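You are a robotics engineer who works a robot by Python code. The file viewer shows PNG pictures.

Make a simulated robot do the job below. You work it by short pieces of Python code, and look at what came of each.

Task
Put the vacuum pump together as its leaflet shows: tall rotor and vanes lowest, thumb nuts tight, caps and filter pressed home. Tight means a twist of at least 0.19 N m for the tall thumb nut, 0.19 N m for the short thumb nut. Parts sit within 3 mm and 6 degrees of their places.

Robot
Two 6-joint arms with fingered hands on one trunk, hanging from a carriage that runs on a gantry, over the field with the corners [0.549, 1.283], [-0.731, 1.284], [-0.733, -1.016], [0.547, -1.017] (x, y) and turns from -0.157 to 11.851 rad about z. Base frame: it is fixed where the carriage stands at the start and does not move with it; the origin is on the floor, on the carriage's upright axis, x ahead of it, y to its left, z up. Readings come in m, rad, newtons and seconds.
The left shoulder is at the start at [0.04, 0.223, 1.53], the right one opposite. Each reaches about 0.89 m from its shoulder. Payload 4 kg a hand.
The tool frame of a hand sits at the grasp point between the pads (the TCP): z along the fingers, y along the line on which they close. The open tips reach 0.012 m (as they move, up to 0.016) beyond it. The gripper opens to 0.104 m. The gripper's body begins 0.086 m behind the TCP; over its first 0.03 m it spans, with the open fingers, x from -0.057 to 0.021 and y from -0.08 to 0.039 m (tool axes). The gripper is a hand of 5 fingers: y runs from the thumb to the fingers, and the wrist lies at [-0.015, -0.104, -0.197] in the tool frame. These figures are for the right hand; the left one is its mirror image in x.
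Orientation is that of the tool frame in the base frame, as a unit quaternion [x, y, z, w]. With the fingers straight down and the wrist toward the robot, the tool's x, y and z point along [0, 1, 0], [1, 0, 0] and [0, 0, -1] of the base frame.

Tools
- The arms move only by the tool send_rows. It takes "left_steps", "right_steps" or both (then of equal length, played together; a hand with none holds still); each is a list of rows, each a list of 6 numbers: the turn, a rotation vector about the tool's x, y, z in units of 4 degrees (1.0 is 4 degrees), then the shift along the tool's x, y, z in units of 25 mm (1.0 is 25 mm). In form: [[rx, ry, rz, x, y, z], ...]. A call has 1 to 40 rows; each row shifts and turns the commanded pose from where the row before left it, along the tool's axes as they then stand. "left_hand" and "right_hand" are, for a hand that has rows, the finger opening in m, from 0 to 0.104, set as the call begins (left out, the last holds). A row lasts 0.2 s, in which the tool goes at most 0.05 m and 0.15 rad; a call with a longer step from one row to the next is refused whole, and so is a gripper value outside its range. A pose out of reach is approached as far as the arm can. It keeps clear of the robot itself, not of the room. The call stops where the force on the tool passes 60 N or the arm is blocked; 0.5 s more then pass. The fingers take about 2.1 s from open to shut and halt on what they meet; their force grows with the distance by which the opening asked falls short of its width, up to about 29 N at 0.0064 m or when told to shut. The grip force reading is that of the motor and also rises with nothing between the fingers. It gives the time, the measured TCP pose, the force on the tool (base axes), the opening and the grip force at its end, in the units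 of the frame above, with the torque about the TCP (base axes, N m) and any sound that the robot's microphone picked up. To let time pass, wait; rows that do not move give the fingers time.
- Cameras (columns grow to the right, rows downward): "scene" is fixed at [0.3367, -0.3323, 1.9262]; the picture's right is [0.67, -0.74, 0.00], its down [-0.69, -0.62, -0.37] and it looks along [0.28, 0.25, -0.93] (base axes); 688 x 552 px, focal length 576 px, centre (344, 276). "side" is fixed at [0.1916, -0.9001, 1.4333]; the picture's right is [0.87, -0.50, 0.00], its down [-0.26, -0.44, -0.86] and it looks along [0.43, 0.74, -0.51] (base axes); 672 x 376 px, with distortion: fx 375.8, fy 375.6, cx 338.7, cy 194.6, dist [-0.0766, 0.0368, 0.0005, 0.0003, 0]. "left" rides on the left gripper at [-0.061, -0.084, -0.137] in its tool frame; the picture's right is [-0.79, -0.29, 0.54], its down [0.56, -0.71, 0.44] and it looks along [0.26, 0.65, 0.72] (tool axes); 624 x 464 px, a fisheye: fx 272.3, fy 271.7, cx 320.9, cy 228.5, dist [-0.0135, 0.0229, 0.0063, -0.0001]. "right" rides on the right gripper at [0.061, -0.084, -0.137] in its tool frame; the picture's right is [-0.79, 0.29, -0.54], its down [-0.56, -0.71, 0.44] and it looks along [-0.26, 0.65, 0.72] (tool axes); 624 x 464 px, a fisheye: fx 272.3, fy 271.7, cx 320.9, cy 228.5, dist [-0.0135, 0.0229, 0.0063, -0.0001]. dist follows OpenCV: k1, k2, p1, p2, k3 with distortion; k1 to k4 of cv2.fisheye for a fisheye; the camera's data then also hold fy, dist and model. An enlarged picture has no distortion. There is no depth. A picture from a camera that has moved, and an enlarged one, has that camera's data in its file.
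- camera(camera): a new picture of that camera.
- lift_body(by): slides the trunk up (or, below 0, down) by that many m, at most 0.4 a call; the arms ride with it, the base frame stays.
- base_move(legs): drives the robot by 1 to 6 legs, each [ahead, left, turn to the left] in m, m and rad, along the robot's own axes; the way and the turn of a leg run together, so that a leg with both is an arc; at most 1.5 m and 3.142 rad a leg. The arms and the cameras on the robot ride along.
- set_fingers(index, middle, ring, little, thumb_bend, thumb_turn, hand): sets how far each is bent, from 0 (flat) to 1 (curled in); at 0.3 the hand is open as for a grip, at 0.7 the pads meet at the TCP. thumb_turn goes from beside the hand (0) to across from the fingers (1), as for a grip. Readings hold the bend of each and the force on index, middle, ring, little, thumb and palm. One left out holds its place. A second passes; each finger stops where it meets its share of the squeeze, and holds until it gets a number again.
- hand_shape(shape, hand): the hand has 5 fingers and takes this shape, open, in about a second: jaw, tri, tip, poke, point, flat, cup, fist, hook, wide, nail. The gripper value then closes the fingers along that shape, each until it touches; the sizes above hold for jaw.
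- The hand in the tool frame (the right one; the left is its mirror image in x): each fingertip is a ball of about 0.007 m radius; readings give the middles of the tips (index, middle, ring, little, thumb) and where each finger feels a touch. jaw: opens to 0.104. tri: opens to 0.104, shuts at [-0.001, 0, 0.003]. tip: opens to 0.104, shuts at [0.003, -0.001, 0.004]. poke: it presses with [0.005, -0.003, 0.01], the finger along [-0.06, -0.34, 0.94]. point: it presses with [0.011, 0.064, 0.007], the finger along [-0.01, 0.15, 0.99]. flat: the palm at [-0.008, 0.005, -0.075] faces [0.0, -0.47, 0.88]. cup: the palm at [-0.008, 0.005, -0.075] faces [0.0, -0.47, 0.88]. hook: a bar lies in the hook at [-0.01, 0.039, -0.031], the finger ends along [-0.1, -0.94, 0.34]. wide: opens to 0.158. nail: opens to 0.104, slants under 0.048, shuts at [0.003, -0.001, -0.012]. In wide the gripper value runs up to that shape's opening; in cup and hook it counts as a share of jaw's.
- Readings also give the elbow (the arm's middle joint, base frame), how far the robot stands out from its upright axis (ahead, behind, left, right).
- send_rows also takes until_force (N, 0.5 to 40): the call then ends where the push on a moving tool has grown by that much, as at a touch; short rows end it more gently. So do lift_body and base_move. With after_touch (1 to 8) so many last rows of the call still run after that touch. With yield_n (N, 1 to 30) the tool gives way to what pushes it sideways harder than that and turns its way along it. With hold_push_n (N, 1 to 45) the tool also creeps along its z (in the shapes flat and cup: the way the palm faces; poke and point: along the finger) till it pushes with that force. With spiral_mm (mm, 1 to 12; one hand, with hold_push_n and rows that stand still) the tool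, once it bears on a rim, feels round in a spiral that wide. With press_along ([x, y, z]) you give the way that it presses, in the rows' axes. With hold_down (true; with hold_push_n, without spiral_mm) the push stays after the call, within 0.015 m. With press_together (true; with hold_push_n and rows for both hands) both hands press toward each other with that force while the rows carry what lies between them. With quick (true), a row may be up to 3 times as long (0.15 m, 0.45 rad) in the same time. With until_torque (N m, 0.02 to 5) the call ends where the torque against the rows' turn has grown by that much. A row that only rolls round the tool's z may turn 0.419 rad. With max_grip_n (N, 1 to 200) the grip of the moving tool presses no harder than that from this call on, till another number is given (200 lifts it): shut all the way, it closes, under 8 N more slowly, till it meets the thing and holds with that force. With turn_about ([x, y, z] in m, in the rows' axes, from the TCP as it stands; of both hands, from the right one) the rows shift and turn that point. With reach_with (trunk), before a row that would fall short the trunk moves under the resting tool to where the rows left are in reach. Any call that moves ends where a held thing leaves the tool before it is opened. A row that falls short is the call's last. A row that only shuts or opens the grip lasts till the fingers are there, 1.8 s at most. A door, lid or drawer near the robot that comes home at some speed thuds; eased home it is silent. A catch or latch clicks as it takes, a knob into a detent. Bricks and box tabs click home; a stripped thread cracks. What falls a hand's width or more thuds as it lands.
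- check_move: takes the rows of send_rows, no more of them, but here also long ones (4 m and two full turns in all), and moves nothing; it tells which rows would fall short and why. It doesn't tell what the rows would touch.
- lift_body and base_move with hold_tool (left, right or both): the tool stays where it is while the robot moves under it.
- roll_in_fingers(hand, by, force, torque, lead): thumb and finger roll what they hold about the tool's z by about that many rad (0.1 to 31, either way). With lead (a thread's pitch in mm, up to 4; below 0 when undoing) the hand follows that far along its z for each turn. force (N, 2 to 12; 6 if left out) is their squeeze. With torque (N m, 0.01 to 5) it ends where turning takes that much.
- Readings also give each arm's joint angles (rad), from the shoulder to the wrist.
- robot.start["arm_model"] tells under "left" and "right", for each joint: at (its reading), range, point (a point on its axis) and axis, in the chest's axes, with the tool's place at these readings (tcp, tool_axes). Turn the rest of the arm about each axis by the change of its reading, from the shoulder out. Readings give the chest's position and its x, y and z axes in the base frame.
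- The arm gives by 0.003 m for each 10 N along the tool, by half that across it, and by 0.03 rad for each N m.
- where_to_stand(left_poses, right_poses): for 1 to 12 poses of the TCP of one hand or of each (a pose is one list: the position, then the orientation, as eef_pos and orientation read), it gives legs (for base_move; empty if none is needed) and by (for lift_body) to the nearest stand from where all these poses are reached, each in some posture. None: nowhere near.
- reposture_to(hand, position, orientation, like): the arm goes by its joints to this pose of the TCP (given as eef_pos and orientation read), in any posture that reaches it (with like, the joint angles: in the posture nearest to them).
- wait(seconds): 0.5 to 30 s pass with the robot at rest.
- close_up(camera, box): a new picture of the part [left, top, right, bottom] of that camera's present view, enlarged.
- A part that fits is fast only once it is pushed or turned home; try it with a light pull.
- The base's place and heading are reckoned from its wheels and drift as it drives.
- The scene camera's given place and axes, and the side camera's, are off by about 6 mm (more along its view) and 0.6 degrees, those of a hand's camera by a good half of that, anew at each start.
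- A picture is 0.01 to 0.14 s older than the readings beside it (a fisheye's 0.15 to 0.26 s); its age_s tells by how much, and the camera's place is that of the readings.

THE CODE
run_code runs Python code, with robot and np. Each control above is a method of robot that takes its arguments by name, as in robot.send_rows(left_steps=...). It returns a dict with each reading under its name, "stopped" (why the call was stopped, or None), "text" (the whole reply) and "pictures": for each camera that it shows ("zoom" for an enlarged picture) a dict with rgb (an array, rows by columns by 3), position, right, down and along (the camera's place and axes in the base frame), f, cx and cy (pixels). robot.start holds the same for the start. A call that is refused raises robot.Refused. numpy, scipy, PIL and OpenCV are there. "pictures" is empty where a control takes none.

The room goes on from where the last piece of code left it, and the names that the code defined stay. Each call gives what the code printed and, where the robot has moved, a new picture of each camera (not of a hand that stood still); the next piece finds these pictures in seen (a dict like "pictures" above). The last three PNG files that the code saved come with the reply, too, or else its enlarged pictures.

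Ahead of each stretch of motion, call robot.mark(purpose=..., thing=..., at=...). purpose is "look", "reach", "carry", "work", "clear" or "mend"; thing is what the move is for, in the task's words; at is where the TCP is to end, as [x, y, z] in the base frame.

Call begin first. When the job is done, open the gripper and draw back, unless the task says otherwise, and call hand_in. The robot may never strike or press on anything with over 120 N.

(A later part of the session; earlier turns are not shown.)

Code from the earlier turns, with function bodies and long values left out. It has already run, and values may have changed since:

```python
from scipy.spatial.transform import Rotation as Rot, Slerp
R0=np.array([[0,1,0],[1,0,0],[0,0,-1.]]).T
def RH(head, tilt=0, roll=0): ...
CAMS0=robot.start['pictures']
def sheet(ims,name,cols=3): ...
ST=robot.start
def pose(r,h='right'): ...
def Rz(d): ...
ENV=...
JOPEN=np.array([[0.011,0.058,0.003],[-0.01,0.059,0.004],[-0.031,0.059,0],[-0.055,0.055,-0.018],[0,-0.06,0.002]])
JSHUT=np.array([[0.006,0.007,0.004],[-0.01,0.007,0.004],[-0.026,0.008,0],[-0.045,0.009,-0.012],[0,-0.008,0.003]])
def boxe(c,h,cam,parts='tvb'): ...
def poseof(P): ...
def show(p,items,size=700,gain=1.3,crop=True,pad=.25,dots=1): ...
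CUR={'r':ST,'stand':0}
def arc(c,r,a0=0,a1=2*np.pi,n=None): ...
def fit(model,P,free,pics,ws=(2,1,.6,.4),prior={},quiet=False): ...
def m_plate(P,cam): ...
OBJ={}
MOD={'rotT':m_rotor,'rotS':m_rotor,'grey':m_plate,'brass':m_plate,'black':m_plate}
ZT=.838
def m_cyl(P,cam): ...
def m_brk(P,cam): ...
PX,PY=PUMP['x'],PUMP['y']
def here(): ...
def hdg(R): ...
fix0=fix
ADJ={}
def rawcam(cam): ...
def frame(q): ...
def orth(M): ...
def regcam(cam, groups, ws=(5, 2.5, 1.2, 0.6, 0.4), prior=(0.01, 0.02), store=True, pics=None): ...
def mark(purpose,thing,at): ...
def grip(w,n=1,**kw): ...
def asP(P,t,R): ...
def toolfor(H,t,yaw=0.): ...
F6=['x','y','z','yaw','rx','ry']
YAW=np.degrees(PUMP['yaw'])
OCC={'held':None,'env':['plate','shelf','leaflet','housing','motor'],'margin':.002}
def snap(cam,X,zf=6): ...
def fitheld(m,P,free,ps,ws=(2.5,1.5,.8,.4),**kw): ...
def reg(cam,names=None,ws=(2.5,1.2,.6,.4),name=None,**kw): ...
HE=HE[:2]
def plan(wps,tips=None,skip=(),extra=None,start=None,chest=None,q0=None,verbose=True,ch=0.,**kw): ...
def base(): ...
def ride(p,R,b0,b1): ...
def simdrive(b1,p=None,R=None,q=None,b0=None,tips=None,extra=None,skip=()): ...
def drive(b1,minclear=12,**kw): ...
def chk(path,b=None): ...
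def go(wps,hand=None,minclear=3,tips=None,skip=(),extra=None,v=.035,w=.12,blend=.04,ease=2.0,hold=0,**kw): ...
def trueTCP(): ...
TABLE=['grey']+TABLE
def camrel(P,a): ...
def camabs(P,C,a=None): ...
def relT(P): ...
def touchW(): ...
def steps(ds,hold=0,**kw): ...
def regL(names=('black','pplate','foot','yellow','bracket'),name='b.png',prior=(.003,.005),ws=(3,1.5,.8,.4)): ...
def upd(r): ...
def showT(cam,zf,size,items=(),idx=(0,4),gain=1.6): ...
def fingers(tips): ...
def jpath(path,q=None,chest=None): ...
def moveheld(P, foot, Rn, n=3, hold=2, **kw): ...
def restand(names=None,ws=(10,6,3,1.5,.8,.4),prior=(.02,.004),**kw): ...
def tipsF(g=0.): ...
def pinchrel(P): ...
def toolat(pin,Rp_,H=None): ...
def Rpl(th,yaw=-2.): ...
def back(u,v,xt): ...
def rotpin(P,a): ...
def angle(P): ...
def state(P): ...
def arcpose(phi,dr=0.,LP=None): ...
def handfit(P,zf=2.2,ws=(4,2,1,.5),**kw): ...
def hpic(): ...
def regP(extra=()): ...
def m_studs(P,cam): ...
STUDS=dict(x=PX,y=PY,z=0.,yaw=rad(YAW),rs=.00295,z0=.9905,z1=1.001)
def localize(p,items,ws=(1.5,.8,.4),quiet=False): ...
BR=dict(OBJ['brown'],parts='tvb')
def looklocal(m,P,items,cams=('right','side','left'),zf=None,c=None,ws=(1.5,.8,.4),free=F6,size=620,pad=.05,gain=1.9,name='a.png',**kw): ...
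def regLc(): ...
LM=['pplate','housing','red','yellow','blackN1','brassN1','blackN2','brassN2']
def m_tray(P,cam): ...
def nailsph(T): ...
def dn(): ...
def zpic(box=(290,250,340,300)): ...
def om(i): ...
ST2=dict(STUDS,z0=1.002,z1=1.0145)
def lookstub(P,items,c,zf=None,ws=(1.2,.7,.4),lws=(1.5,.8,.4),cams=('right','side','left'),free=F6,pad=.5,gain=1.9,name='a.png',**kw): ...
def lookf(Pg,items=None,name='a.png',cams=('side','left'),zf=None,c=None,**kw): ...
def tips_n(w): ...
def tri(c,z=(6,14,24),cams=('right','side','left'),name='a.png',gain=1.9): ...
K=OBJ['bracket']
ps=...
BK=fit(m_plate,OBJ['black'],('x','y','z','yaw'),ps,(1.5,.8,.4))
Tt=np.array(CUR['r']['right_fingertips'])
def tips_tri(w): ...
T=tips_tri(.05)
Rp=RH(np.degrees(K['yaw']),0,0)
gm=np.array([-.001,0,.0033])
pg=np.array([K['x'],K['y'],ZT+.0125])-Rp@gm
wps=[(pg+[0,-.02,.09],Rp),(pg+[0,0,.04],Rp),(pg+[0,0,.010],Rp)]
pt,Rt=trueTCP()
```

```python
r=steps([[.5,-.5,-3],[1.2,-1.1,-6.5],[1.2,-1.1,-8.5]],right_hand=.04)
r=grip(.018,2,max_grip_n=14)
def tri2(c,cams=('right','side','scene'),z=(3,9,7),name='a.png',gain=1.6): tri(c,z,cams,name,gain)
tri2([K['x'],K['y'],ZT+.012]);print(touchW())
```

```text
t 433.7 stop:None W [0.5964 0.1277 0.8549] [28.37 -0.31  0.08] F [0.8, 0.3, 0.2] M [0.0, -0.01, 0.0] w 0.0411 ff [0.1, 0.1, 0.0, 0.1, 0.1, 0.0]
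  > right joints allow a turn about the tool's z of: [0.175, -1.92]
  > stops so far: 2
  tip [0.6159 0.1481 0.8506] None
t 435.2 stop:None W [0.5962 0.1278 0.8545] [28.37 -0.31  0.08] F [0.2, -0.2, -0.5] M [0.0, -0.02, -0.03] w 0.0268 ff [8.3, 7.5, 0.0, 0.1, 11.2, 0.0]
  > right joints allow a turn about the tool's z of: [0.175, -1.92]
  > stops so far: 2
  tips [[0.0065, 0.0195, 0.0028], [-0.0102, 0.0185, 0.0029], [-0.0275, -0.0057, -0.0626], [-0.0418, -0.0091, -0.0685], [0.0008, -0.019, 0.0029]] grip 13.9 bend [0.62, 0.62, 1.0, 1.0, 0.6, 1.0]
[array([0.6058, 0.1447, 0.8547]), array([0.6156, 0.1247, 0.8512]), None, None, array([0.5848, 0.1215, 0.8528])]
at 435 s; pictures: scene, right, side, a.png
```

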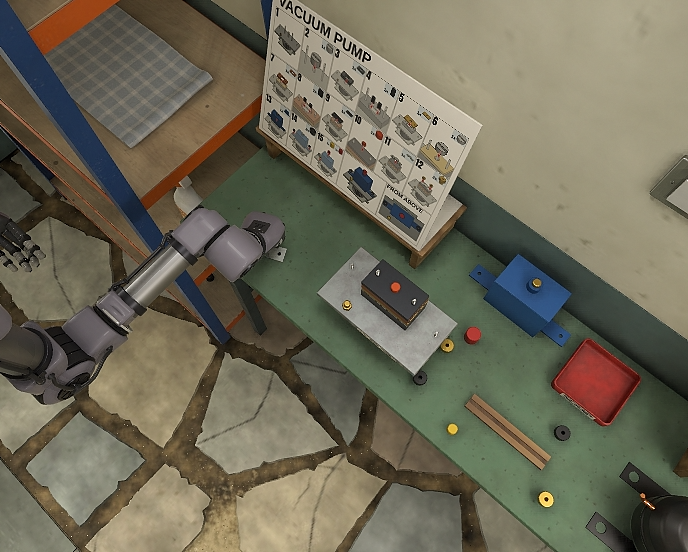

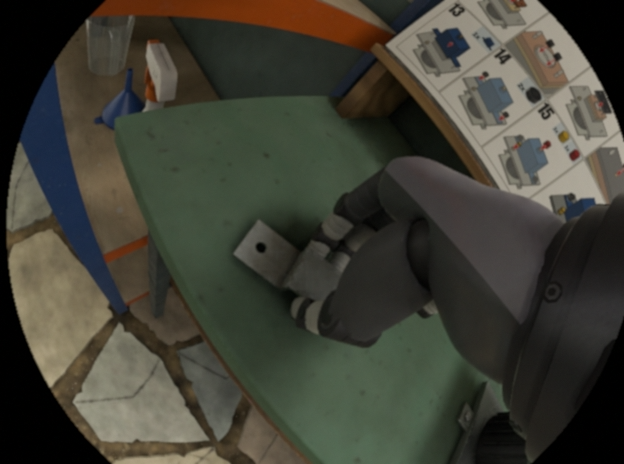

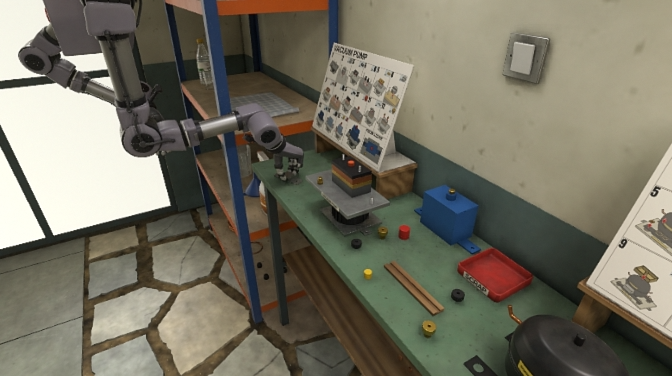

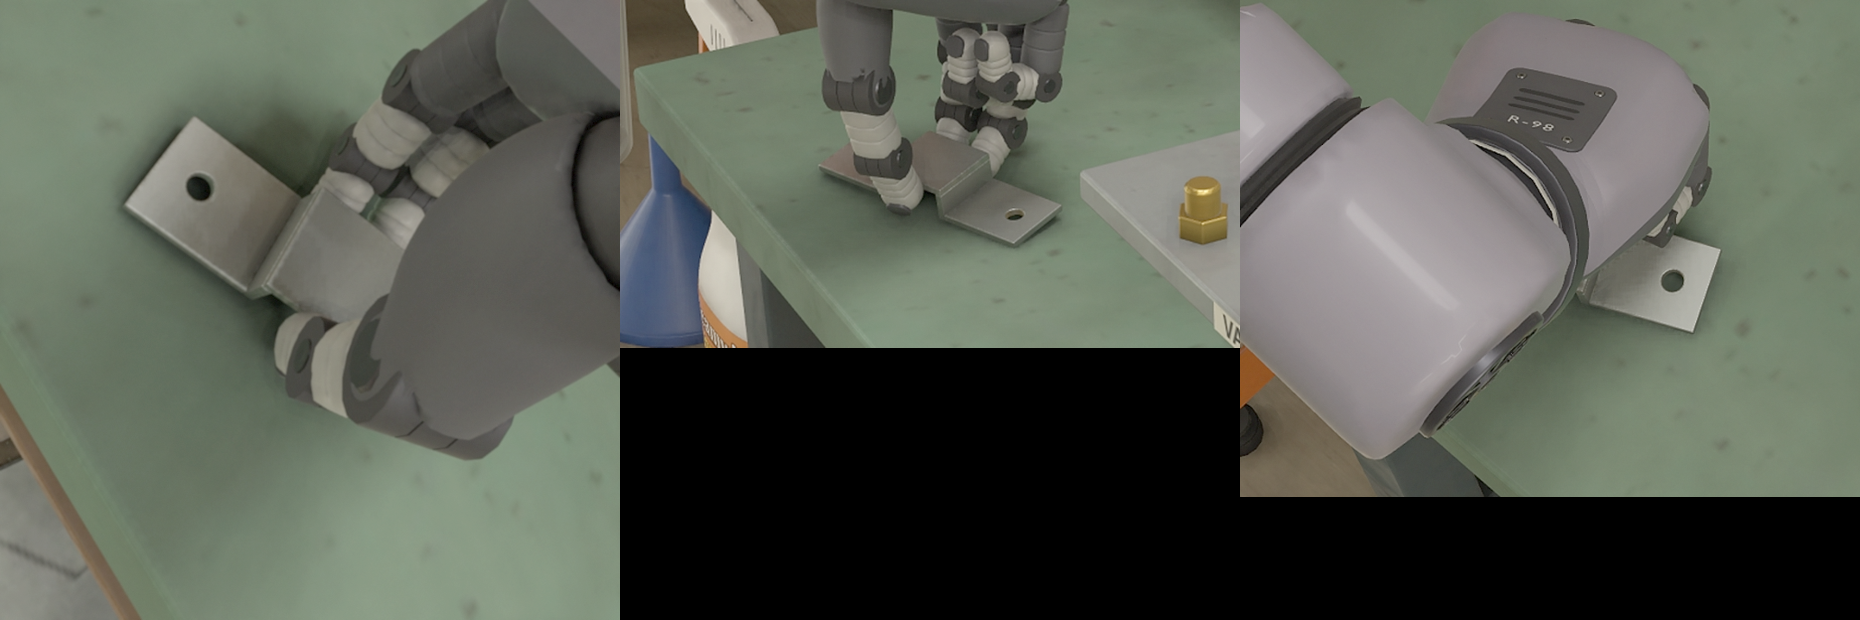

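```python
def carryadj(cam='right'):
    # keep the last registration's correction for the present pose
    h=[e for e in HE if e['cam']==cam][-1];a=h['a']
    p0=dict(CAMS0[cam]);p0['cam']=cam;t,R=h['tool'];t0,R0_=pose(ST,cam);D=R@R0_.T;p0['position']=t+D@(p0['position']-t0)
    for k in('right','down','along'):p0[k]=D@p0[k]
    p0['tool']=(t,R);p0['stand']=h['stand'];q=fix0(p0);dp=a['pose'][0]-q['position'];dR=a['pose'][1]@orth(frame(q)).T
    ADJ.pop(cam,None);raw=rawcam(cam);qn=fix0(raw)
    ADJ[cam]={'nom':(raw['position'].copy(),orth(frame(raw))),'pose':(qn['position']+dp,dR@orth(frame(qn))),'key':(tuple(raw['tool'][0]),CUR['stand'])}
carryadj();print(trueTCP()[0],here()[0])
ps=[snap(k,np.array([K['x'],K['y'],ZT+.012]),z) for k,z in(('right',2.6),('side',9),('scene',7))]
best=[]
for tl in (10,16,22):
    ax=Rz(np.degrees(K['yaw']))@[0,-1,0];Rk=Rot.from_rotvec(ax*np.radians(tl)).as_matrix()@Rz(np.degrees(K['yaw']))
    t=np.array([K['x'],K['y'],ZT+.0025+.015*np.sin(np.radians(tl))])+Rz(np.degrees(K['yaw']))@[.012*np.sin(np.radians(tl)),0,0]
    best.append(fit(m_brk,asP(K,t,Rk),F6,ps,(4,2.5,1.5,.8,.4)))
Kh=best[1]
sheet([show(p,[(m_brk,Kh)],620,pad=.1,gain=1.6,dots=.5) for p in ps],'a.png')
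```

```text
[0.594  0.1303 0.8525] [0.5962 0.1278 0.8545]
{'x': 597.94, 'y': 131.6, 'z': 843.24, 'yaw': 25.14, 'rx': 4.04, 'ry': -6.1} [('right', 219, 0.61), ('side', 298, 0.78), ('scene', 103, 0.83)]
{'x': 597.95, 'y': 131.61, 'z': 843.25, 'yaw': 25.12, 'rx': 4.01, 'ry': -5.96} [('right', 220, 0.62), ('side', 294, 0.78), ('scene', 103, 0.83)]
{'x': 597.95, 'y': 131.61, 'z': 843.25, 'yaw': 25.12, 'rx': 4.01, 'ry': -5.97} [('right', 220, 0.62), ('side', 294, 0.78), ('scene', 103, 0.83)]
at 435 s; pictures: a.png
```

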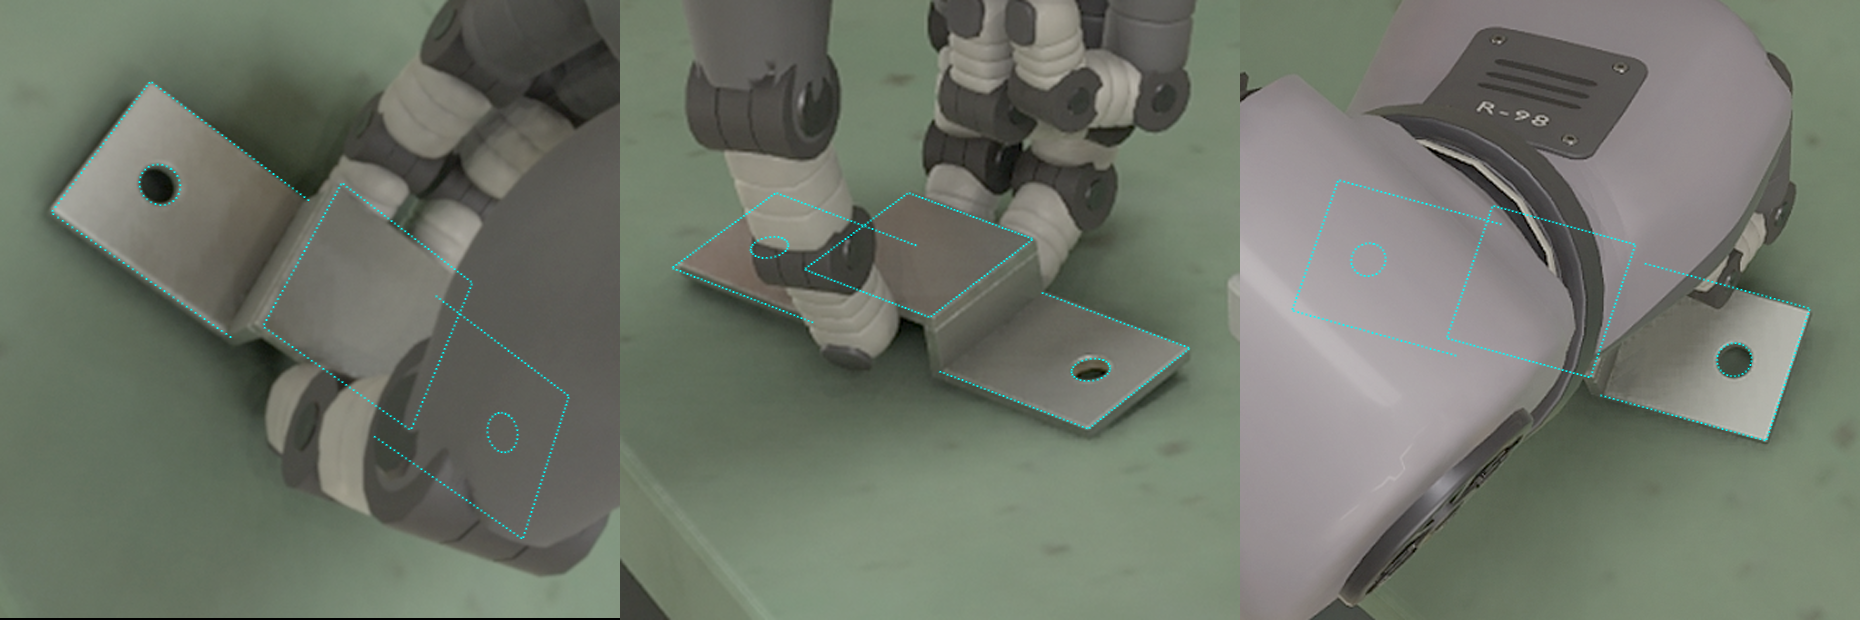

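```python
Ck=camrel(Kh,ADJ['right']);Hk=relT(Kh);print(Hk[0]*1000,np.degrees(Rot.from_matrix(R0@Hk[1]).as_rotvec()))
for L in (TABLE,LM):
    if 'bracket' in L: L.remove('bracket')
ENV.pop('bracket',None)
mark('carry','steel bracket',[.6588,-.163,1.015])
r=steps([[0,0,3],[0,-1,11],[0,-2,20]],hold=2)
carryadj();K2=camabs(Kh,Ck)
ps=[snap(k,poseof(K2)[0],z) for k,z in(('right',2.6),('side',9),('scene',7))]
K2=fit(m_brk,K2,F6,ps,(2.5,1.5,.8,.4));H2=relT(K2);print(H2[0]*1000,np.degrees(Rot.from_matrix(R0@H2[1]).as_rotvec()))
sheet([show(p,[(m_brk,K2)],620,pad=.1,gain=1.6,dots=.5) for p in ps],'a.png')
```

```text
[-0.7736  4.1208  9.2319] [ 0.8264 -7.4437 -3.2393]
t 436.9 stop:None W [0.5958 0.1275 0.8755] [28.37 -0.31  0.08] F [0.7, 0.2, -1.2] M [-0.04, 0.0, -0.01] w 0.0265 ff [8.5, 7.6, 0.0, 0.0, 10.9, 0.1]
  > right joints allow a turn about the tool's z of: [0.175, -1.571]
  > stops so far: 2
  tip [0.6098 0.1425 0.8726] [array([0.6064, 0.1444, 0.8756]), array([0.6168, 0.1234, 0.8724]), None, None, array([0.5848, 0.1213, 0.8744])]
{'x': 597.82, 'y': 130.57, 'z': 863.39, 'yaw': 26.79, 'rx': 4.22, 'ry': -5.73} [('right', 217, 0.56), ('side', 259, 0.81), ('scene', 105, 0.5)]
[-1.5536  4.0159 10.0933] [ 1.0117 -7.3491 -1.5707]
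at 437 s; pictures: scene, right, side, a.png
```

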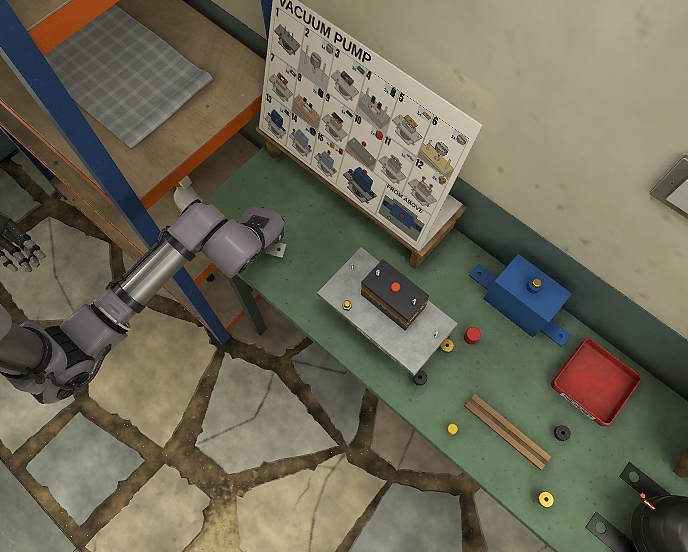

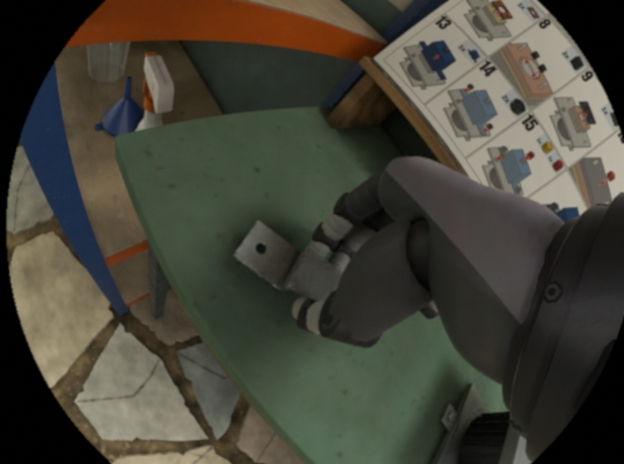

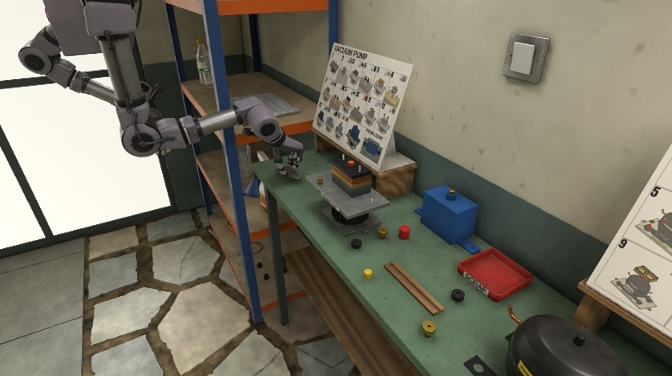

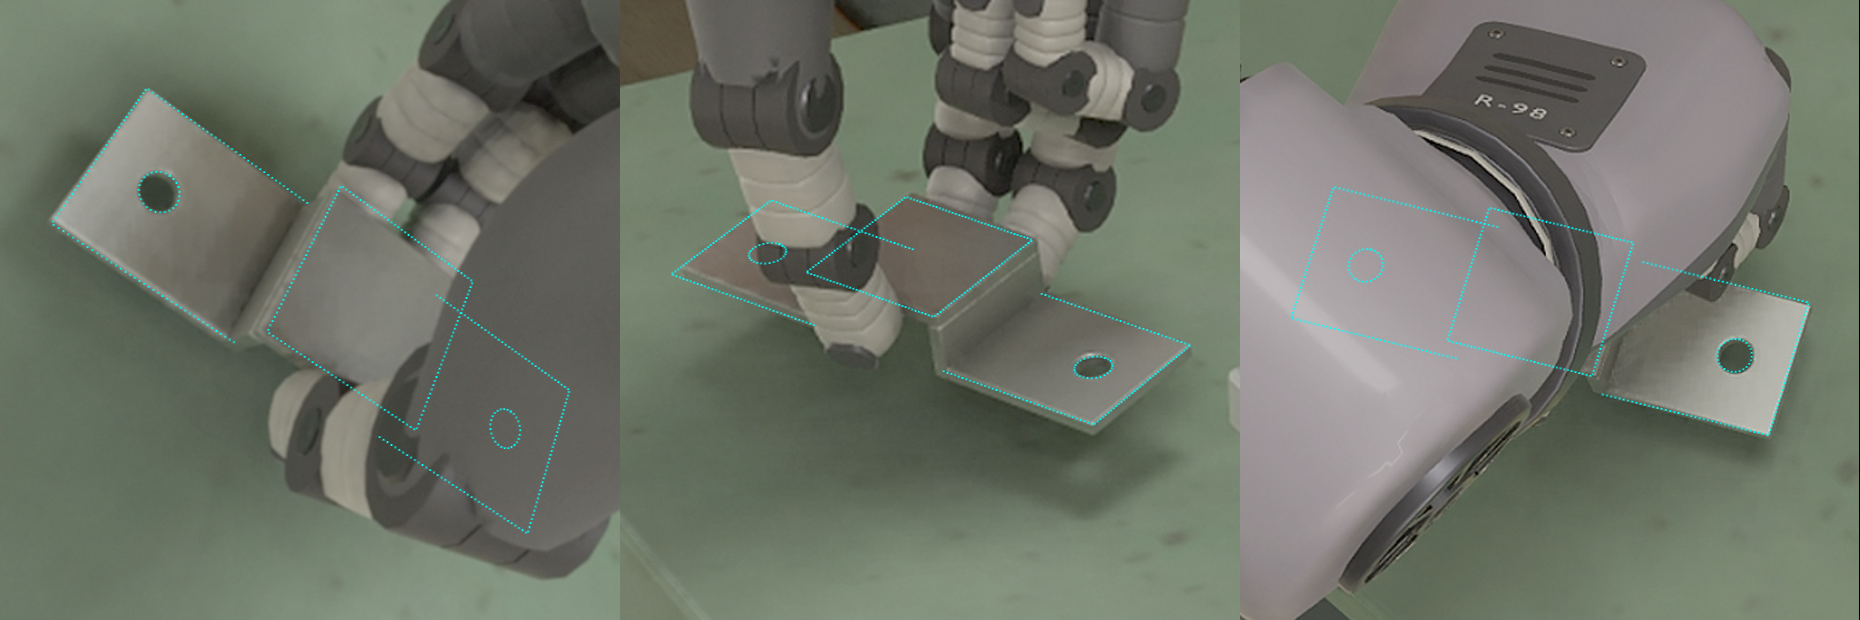

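```python
Hk=H2;Ck=camrel(K2,ADJ['right']);Kh=K2
def brksph(H):
    S=[[x,y,-.00125,.00125] for x in np.linspace(-.0138,.0138,6) for y in np.r_[np.linspace(-.051,-.015,10),np.linspace(.015,.051,10)]]+[[x,y,.011,.00125] for x in np.linspace(-.0138,.0138,6) for y in np.linspace(-.0145,.0145,6)]
    S=np.array(S);S[:,:3]=S[:,:3]@H[1].T+H[0];return S
exk=brksph(Hk);bt=np.array([.2275,.1563,0]);b0=base()
pf,Rf=toolfor(Hk,[PX,PY,1.048],YAW);pb,Rb=ride(pf,Rf,bt,b0);print(pb,hdg(Rb))
p0,R0n=here()
wps=[(p0+[0,-.005,.06],R0n),(pb+[0,.04,-.02],Rb),(pb,Rb)]
path=plan(wps,extra=exk,v=.03);print(chk(path));simdrive(bt,p=pb,R=Rb,q=plan.q,extra=exk)
if plan.worst>8 and simdrive.worst>15:
    go(wps,extra=exk,v=.03)
    drive(bt,extra=exk)
```

```text
[ 0.5987 -0.0048  1.0585] [ 1.5957 -7.3618 -0.9157]
10 rows ikerr 0.0000 margins [1.04 0.28 0.29 2.63 0.26 2.44] |j6|>1.19 qend [ 0.05  0.26  2.23  0.24 -1.74  0.13] 
   [(29.6, 'table', 'held', 0.0), (71.5, 'stack', 'held', 0.97), (78.3, 'plate', 'held', 0.59), (80.1, 'studL', 'held', 0.97), (88.6, 'sL', 'held', 0.69), (97.4, 'inlet', 'held', 0.94)]
every row is in reach
drive [ 0.058 -0.155 -0.004] [(28.5, 'studL', 'held', 0.83), (28.5, 'studR', 'held', 0.92), (36.0, 'stub', 'held', 0.67), (45.7, 'stack', 'held', 0.33), (79.3, 'post_L', 'left', 1.0)]
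10 rows ikerr 0.0000 margins [1.04 0.28 0.29 2.63 0.26 2.44] |j6|>1.19 qend [ 0.05  0.26  2.23  0.24 -1.74  0.13] 
   [(29.6, 'table', 'held', 0.0), (71.5, 'stack', 'held', 0.97), (78.3, 'plate', 'held', 0.59), (80.1, 'studL', 'held', 0.97), (88.6, 'sL', 'held', 0.69), (97.4, 'inlet', 'held', 0.94)]
t 439.4 stop:None W [ 0.6007 -0.0073  1.0609] [ 1.76 -7.15 -1.03] F [-0.9, -1.3, -0.1] M [0.02, 0.0, 0.01] w 0.0248 ff [9.8, 8.1, 0.0, 0.0, 10.9, 0.1]
  > right joints allow a turn about the tool's z of: [1.571, -1.571]
  > stops so far: 2
  miss mm [ 1.97 -2.52  2.4 ] deg [-0.11 -0.21  0.18]
drive [ 0.058 -0.155 -0.004] [(30.8, 'studL', 'held', 0.96), (31.0, 'studR', 'held', 0.92), (38.4, 'stub', 'held', 0.88), (48.0, 'stack', 'i', 0.71), (79.3, 'post_L', 'left', 1.0)]
t 441.4 stop:None W [ 0.6583 -0.162   1.0592] [ 1.85 -7.15 -0.87] F [-0.7, 0.2, 0.2] M [0.0, -0.02, 0.0] w 0.025 ff [10.1, 7.9, 0.0, 0.1, 11.5, 0.0]
  > stops so far: 2
  base [0.2282 0.1562 0.2937]
at 441 s; pictures: scene, right, left, side
```

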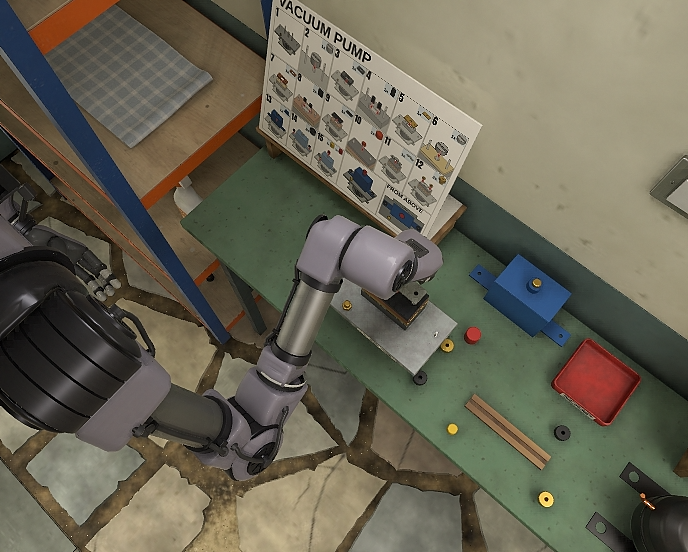

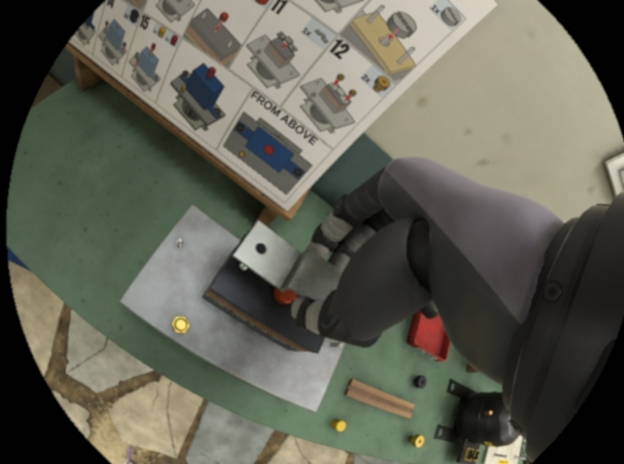

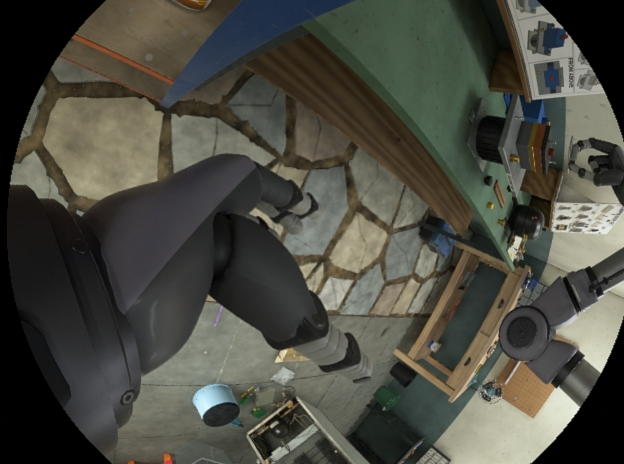

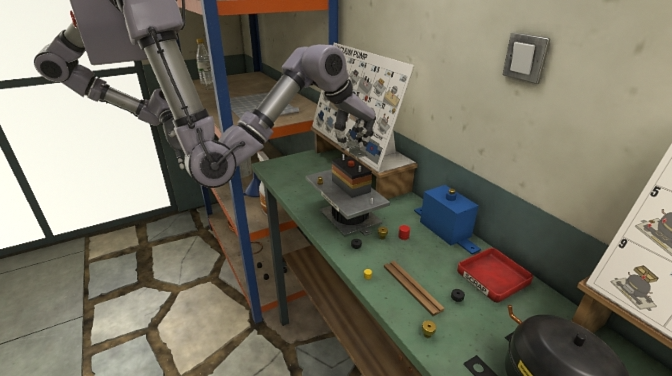

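```python
p,R=here();S=exk.copy();S[:,:3]=S[:,:3]@R.T+p;S[:,3]+=.004;OCC['held']=S
pics=restand(['pplate','black','yellow','blackN2','brassN2'],name='b.png')
OCC['held']=None
def regleft():
    ADJ.pop('left',None);return regcam('left',[(m_plate,BK,8),(MOD['pplate'],OBJ['pplate'],5),(MOD['foot'],OBJ['foot'],6),(m_studs,ST2,10)],ws=(8,4,2,1,.5),prior=(.01,.003))
regleft()
Kh=camabs(Kh,Ck);print(Kh)
ps=[snap(k,poseof(Kh)[0]-[0,0,.015],z) for k,z in(('right',2.4),('side',7),('left',9))]
Kh=fit(m_brk,Kh,F6,ps,(3,2,1.2,.7,.4))
sheet([show(p,[(m_brk,Kh),(m_studs,ST2)],620,pad=.1,gain=1.6,dots=.5) for p in ps],'a.png')
```

```text
['pplate', 'black', 'yellow', 'blackN2', 'brassN2']
right reg [-1.87  2.52  1.4 ] [ 0.08 -0.02 -0.11] [(111, 0.71), (175, 0.67), (126, 0.98), (158, 0.73), (152, 0.7)]
stand [1.6077 0.6104 0.0106] dz -0.10321135446988983
left reg [-0.98 -3.02  1.55] [ 0.11  0.14 -0.16] [(318, 0.65), (225, 0.67), (152, 1.0), (0, 0)]
{'x': 0.6598944071838927, 'y': -0.16079636130392455, 'z': 1.0486055826875187, 'yaw': 0.0038643232226077463, 'hw': 0.015029574214694837, 'hl': 0.05231967530085814, 'a': 0.040493284761937684, 'rh': 0.0036252904693546205, 'bl': 0.015695068322535338, 'bh': 0.012335824309612282, 'rx': 0.0023414962117704274, 'ry': -0.004115019477613052}
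{'x': 659.08, 'y': -161.06, 'z': 1048.12, 'yaw': -1.15, 'rx': 0.21, 'ry': -0.45} [('right', 218, 0.75), ('side', 271, 0.59), ('left', 279, 0.35)]
at 441 s; pictures: b.png, a.png
```

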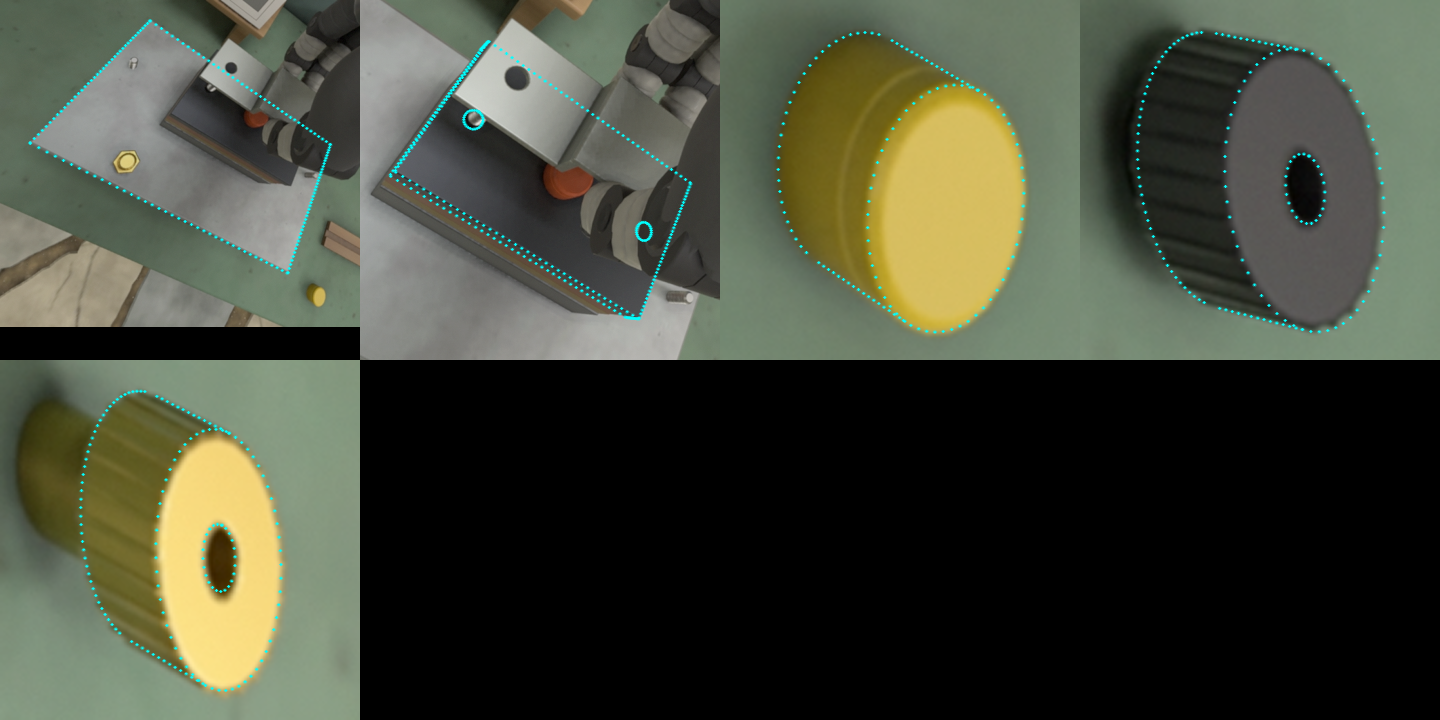

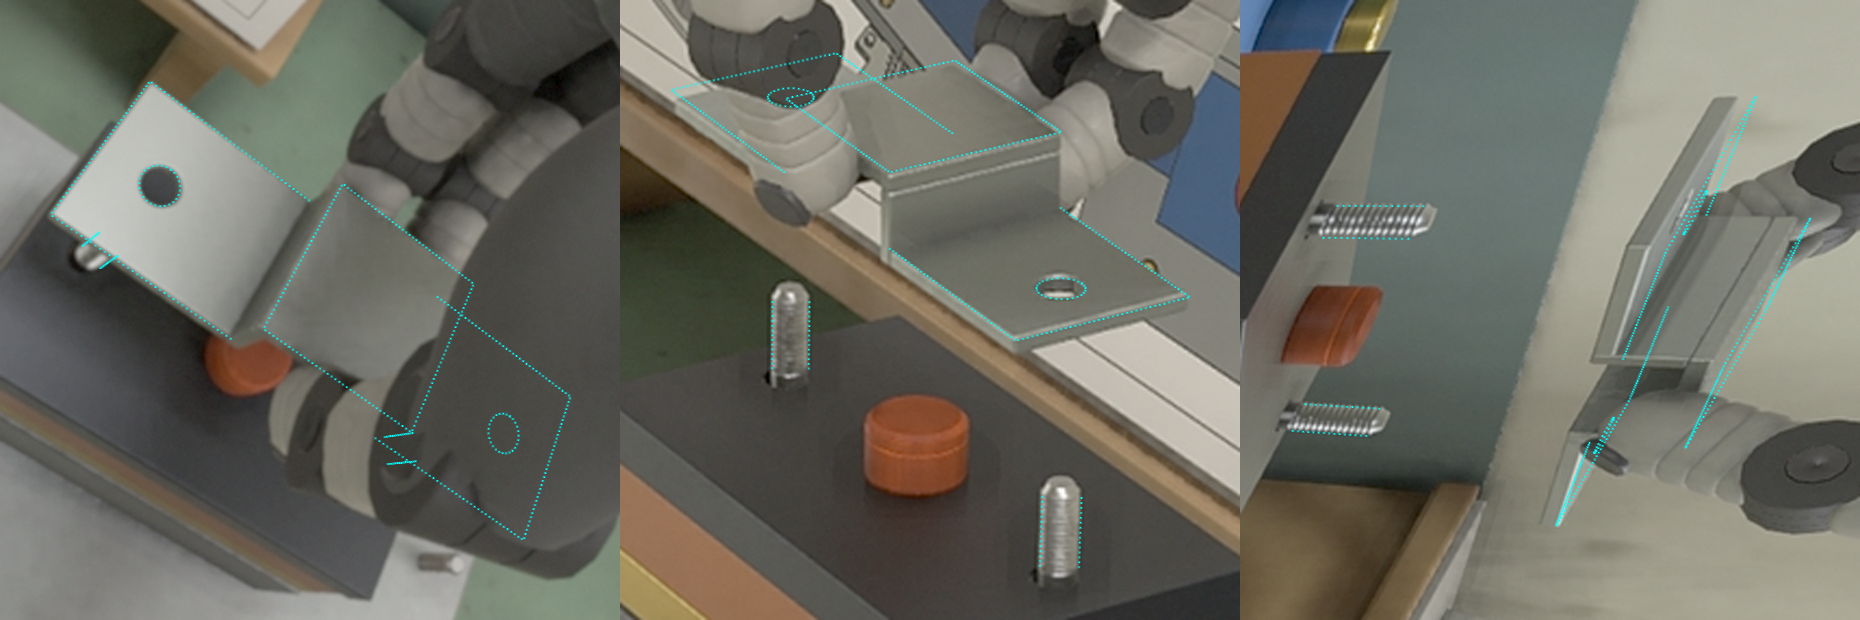

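```python
def m_brk2(P,cam):
    w=P['hw'];t=.0025;out=[]
    for s in(-1,1):
        out+=boxe([0,s*(P['hl']+P['bl'])/2,-t/2],[w,(P['hl']-P['bl'])/2,t/2],cam,'tb')
        out.append(arc([0,s*P['a'],0],P['rh']))
    out+=boxe([0,0,P['bh']-t/2],[w,P['bl'],t/2],cam,'t')
    return out
Kh['h']=.0025
Kh=fit(m_brk2,Kh,F6,ps,(3,2,1.2,.7,.4));Ck=camrel(Kh,ADJ['right'])
sheet([show(p,[(m_brk2,Kh),(m_studs,ST2)],620,pad=.1,gain=1.6,dots=.5) for p in ps],'b.png')
r=moveheld(Kh,[PX,PY,1.0215],Rz(YAW),n=4,hold=2)
p,R=here();S=exk.copy();S[:,:3]=S[:,:3]@R.T+p;S[:,3]+=.003;OCC['held']=S
reg('right',['pplate','black','yellow','blackN2','brassN2']);regleft()
Kh=camabs(Kh,Ck)
ST3=dict(STUDS,z0=1.002,z1=1.013)
Kh=looklocal(m_brk2,Kh,[(m_plate,dict(BK,parts='vb',rh=1e-4)),(m_studs,ST3),(m_plate,dict(BR,parts='vb',rh=1e-4,rb=0))],zf={'side':7},ws=(2,1.2,.7,.4),gain=1.6)
```

```text
{'x': 659.61, 'y': -161.3, 'z': 1047.59, 'yaw': -0.28, 'rx': 1.02, 'ry': 0.22} [('right', 303, 0.68), ('side', 370, 0.51), ('left', 498, 0.5)]
t 443.3 stop:None W [ 0.6577 -0.1612  1.0342] [ 1.76 -6.84 -2.01] F [-0.7, -0.4, -0.7] M [-0.02, 0.01, 0.01] w 0.0252 ff [10.0, 8.1, 0.0, 0.1, 10.7, 0.1]
  > right joints allow a turn about the tool's z of: [1.745, -1.571]
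  > stops so far: 2
['pplate', 'black', 'yellow', 'blackN2', 'brassN2']
right reg [-0.41 -1.17  0.68] [ 0.19 -0.02 -0.04] [(115, 0.75), (130, 0.81), (126, 0.99), (158, 0.75), (151, 0.69)]
left reg [-0.77 -3.86  1.65] [ 0.09  0.14 -0.14] [(317, 0.65), (225, 0.7), (152, 1.0), (0, 0)]
right local shift mm [ 0.18 -0.33] 125 0.74
side local shift mm [-0.26  0.23] 269 0.97
left local shift mm [ 1.16 -0.68] 291 0.7
{'x': 659.68, 'y': -163.94, 'z': 1023.41, 'yaw': -1.28, 'rx': -0.6, 'ry': -1.42} [('right', 325, 0.73), ('side', 412, 0.59), ('left', 487, 0.57)]
at 443 s; pictures: scene, right, side, b.png, a.png
```

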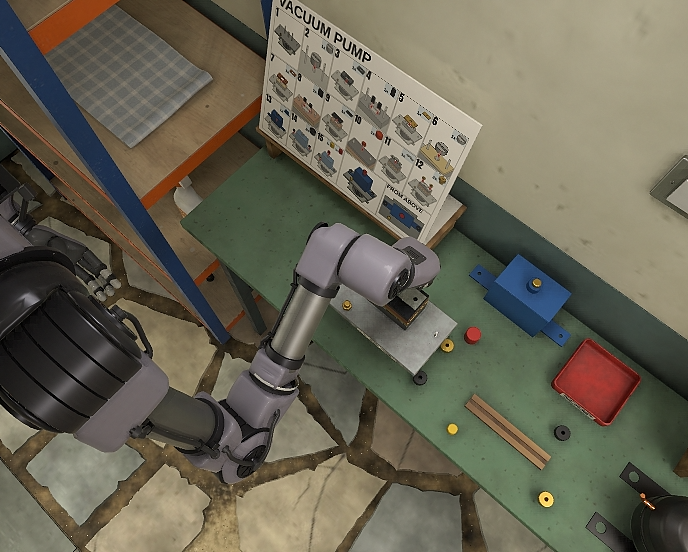

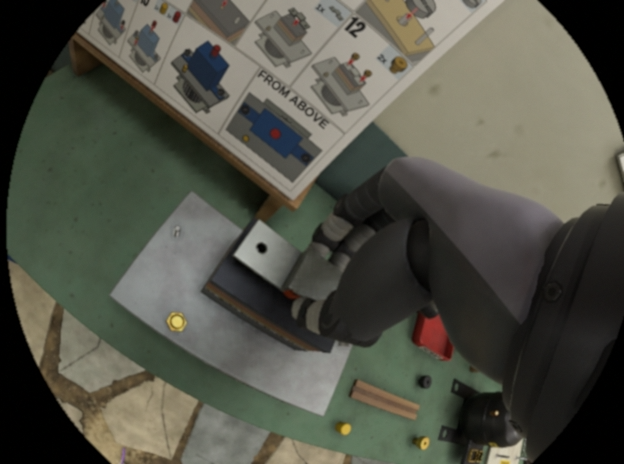

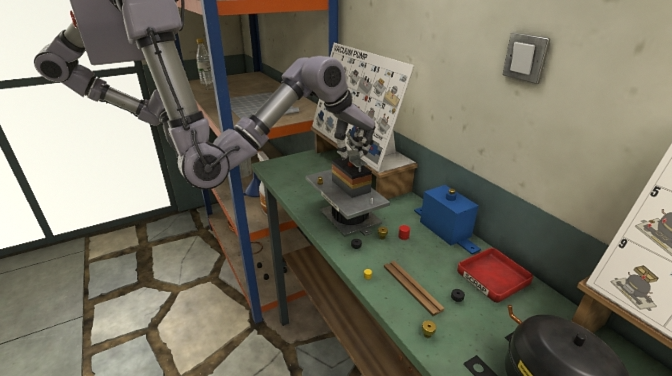

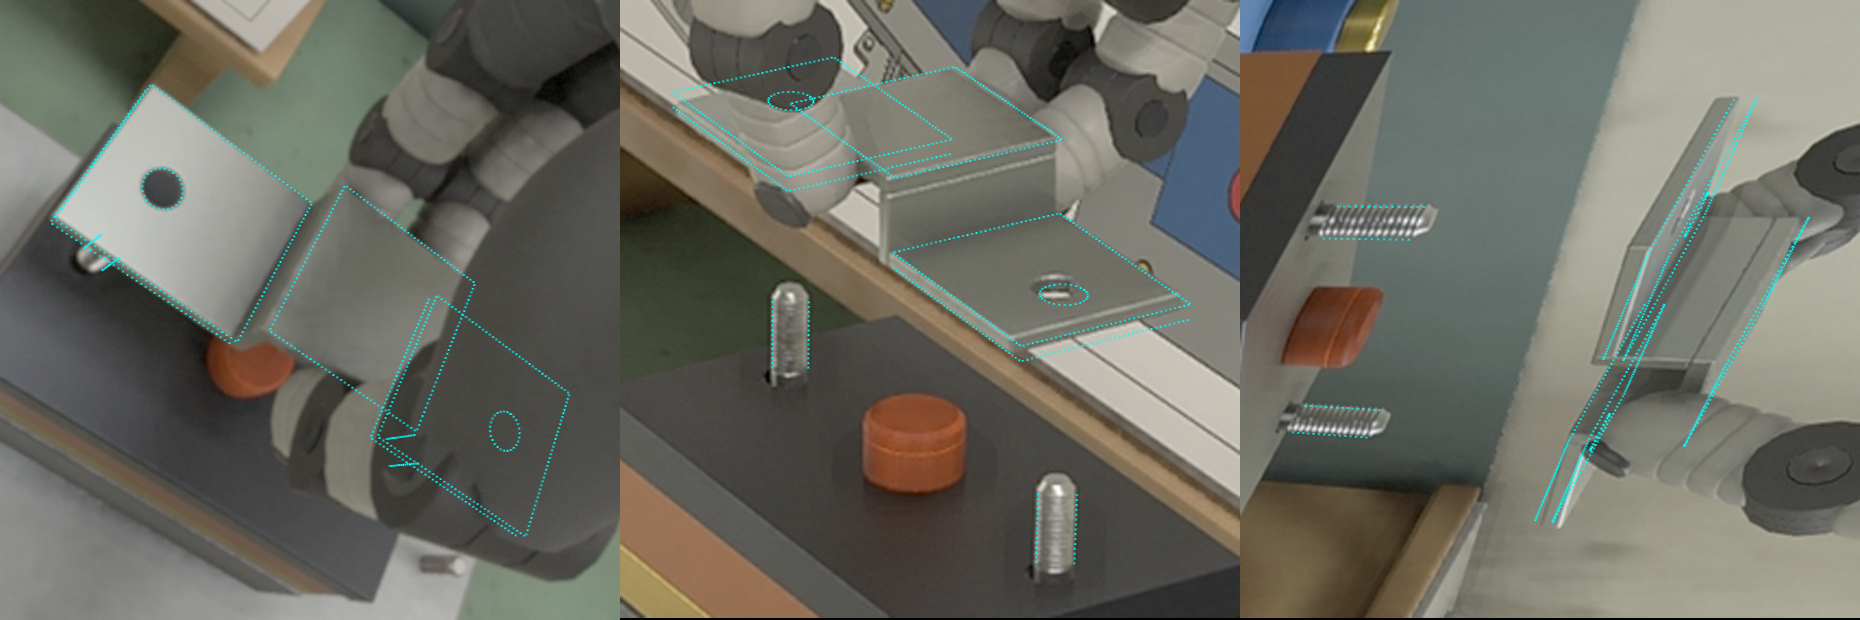

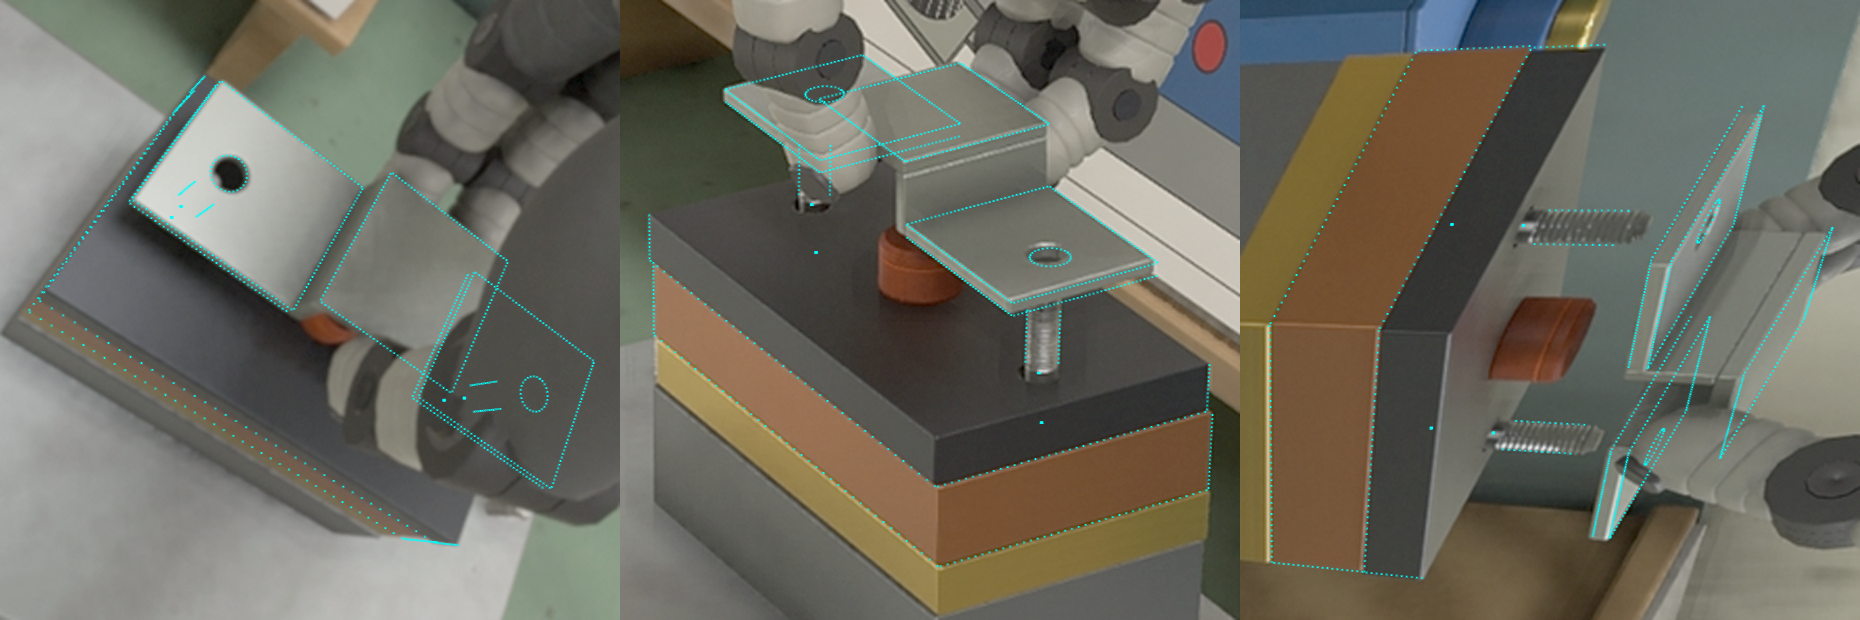

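```python
ps=looklocal.ps
K3=fitheld(m_brk,Kh,F6+('a','hl','hw','bh','bl') if isinstance(F6,tuple) else list(F6)+['a','hl','hw','bh','bl'],ps[:2],(1.2,.7,.4,.3))
K4=fitheld(m_brk2,K3,F6,ps,(.7,.4,.3))
def holes(K):
    t,R=poseof(K);return [np.round((t+R@[0,s*K['a'],-.0025]-np.array([PX,PY,1.0165])-Rz(YAW)@[0,s*.04006,0])*1000,2) for s in(1,-1)]
print(holes(Kh),holes(K3),holes(K4))
sheet([show(p,[(m_brk2,K4),(m_studs,ST3)],950,pad=.02,gain=1.5,dots=.5) for p in ps[1:]],'a.png')
```

```text
{'x': 659.17, 'y': -164.22, 'z': 1024.12, 'yaw': -1.42, 'rx': -0.6, 'ry': -1.12, 'a': 40.27, 'hl': 52.56, 'hw': 14.98, 'bh': 11.9, 'bl': 16.23} [('right', 220, 0.74), ('side', 287, 0.93)]
{'x': 659.42, 'y': -164.2, 'z': 1023.68, 'yaw': -1.65, 'rx': -0.98, 'ry': -1.43} [('right', 327, 0.74), ('side', 421, 0.74), ('left', 461, 0.62)]
[array([ 1.79, -0.54,  4.  ]), array([ 0.16, -1.38,  4.81])] [array([ 1.36, -1.04,  4.72]), array([-0.45, -1.43,  5.52])] [array([ 1.79, -1.05,  4.03]), array([-0.36, -1.42,  5.34])]
at 443 s; pictures: a.png
```

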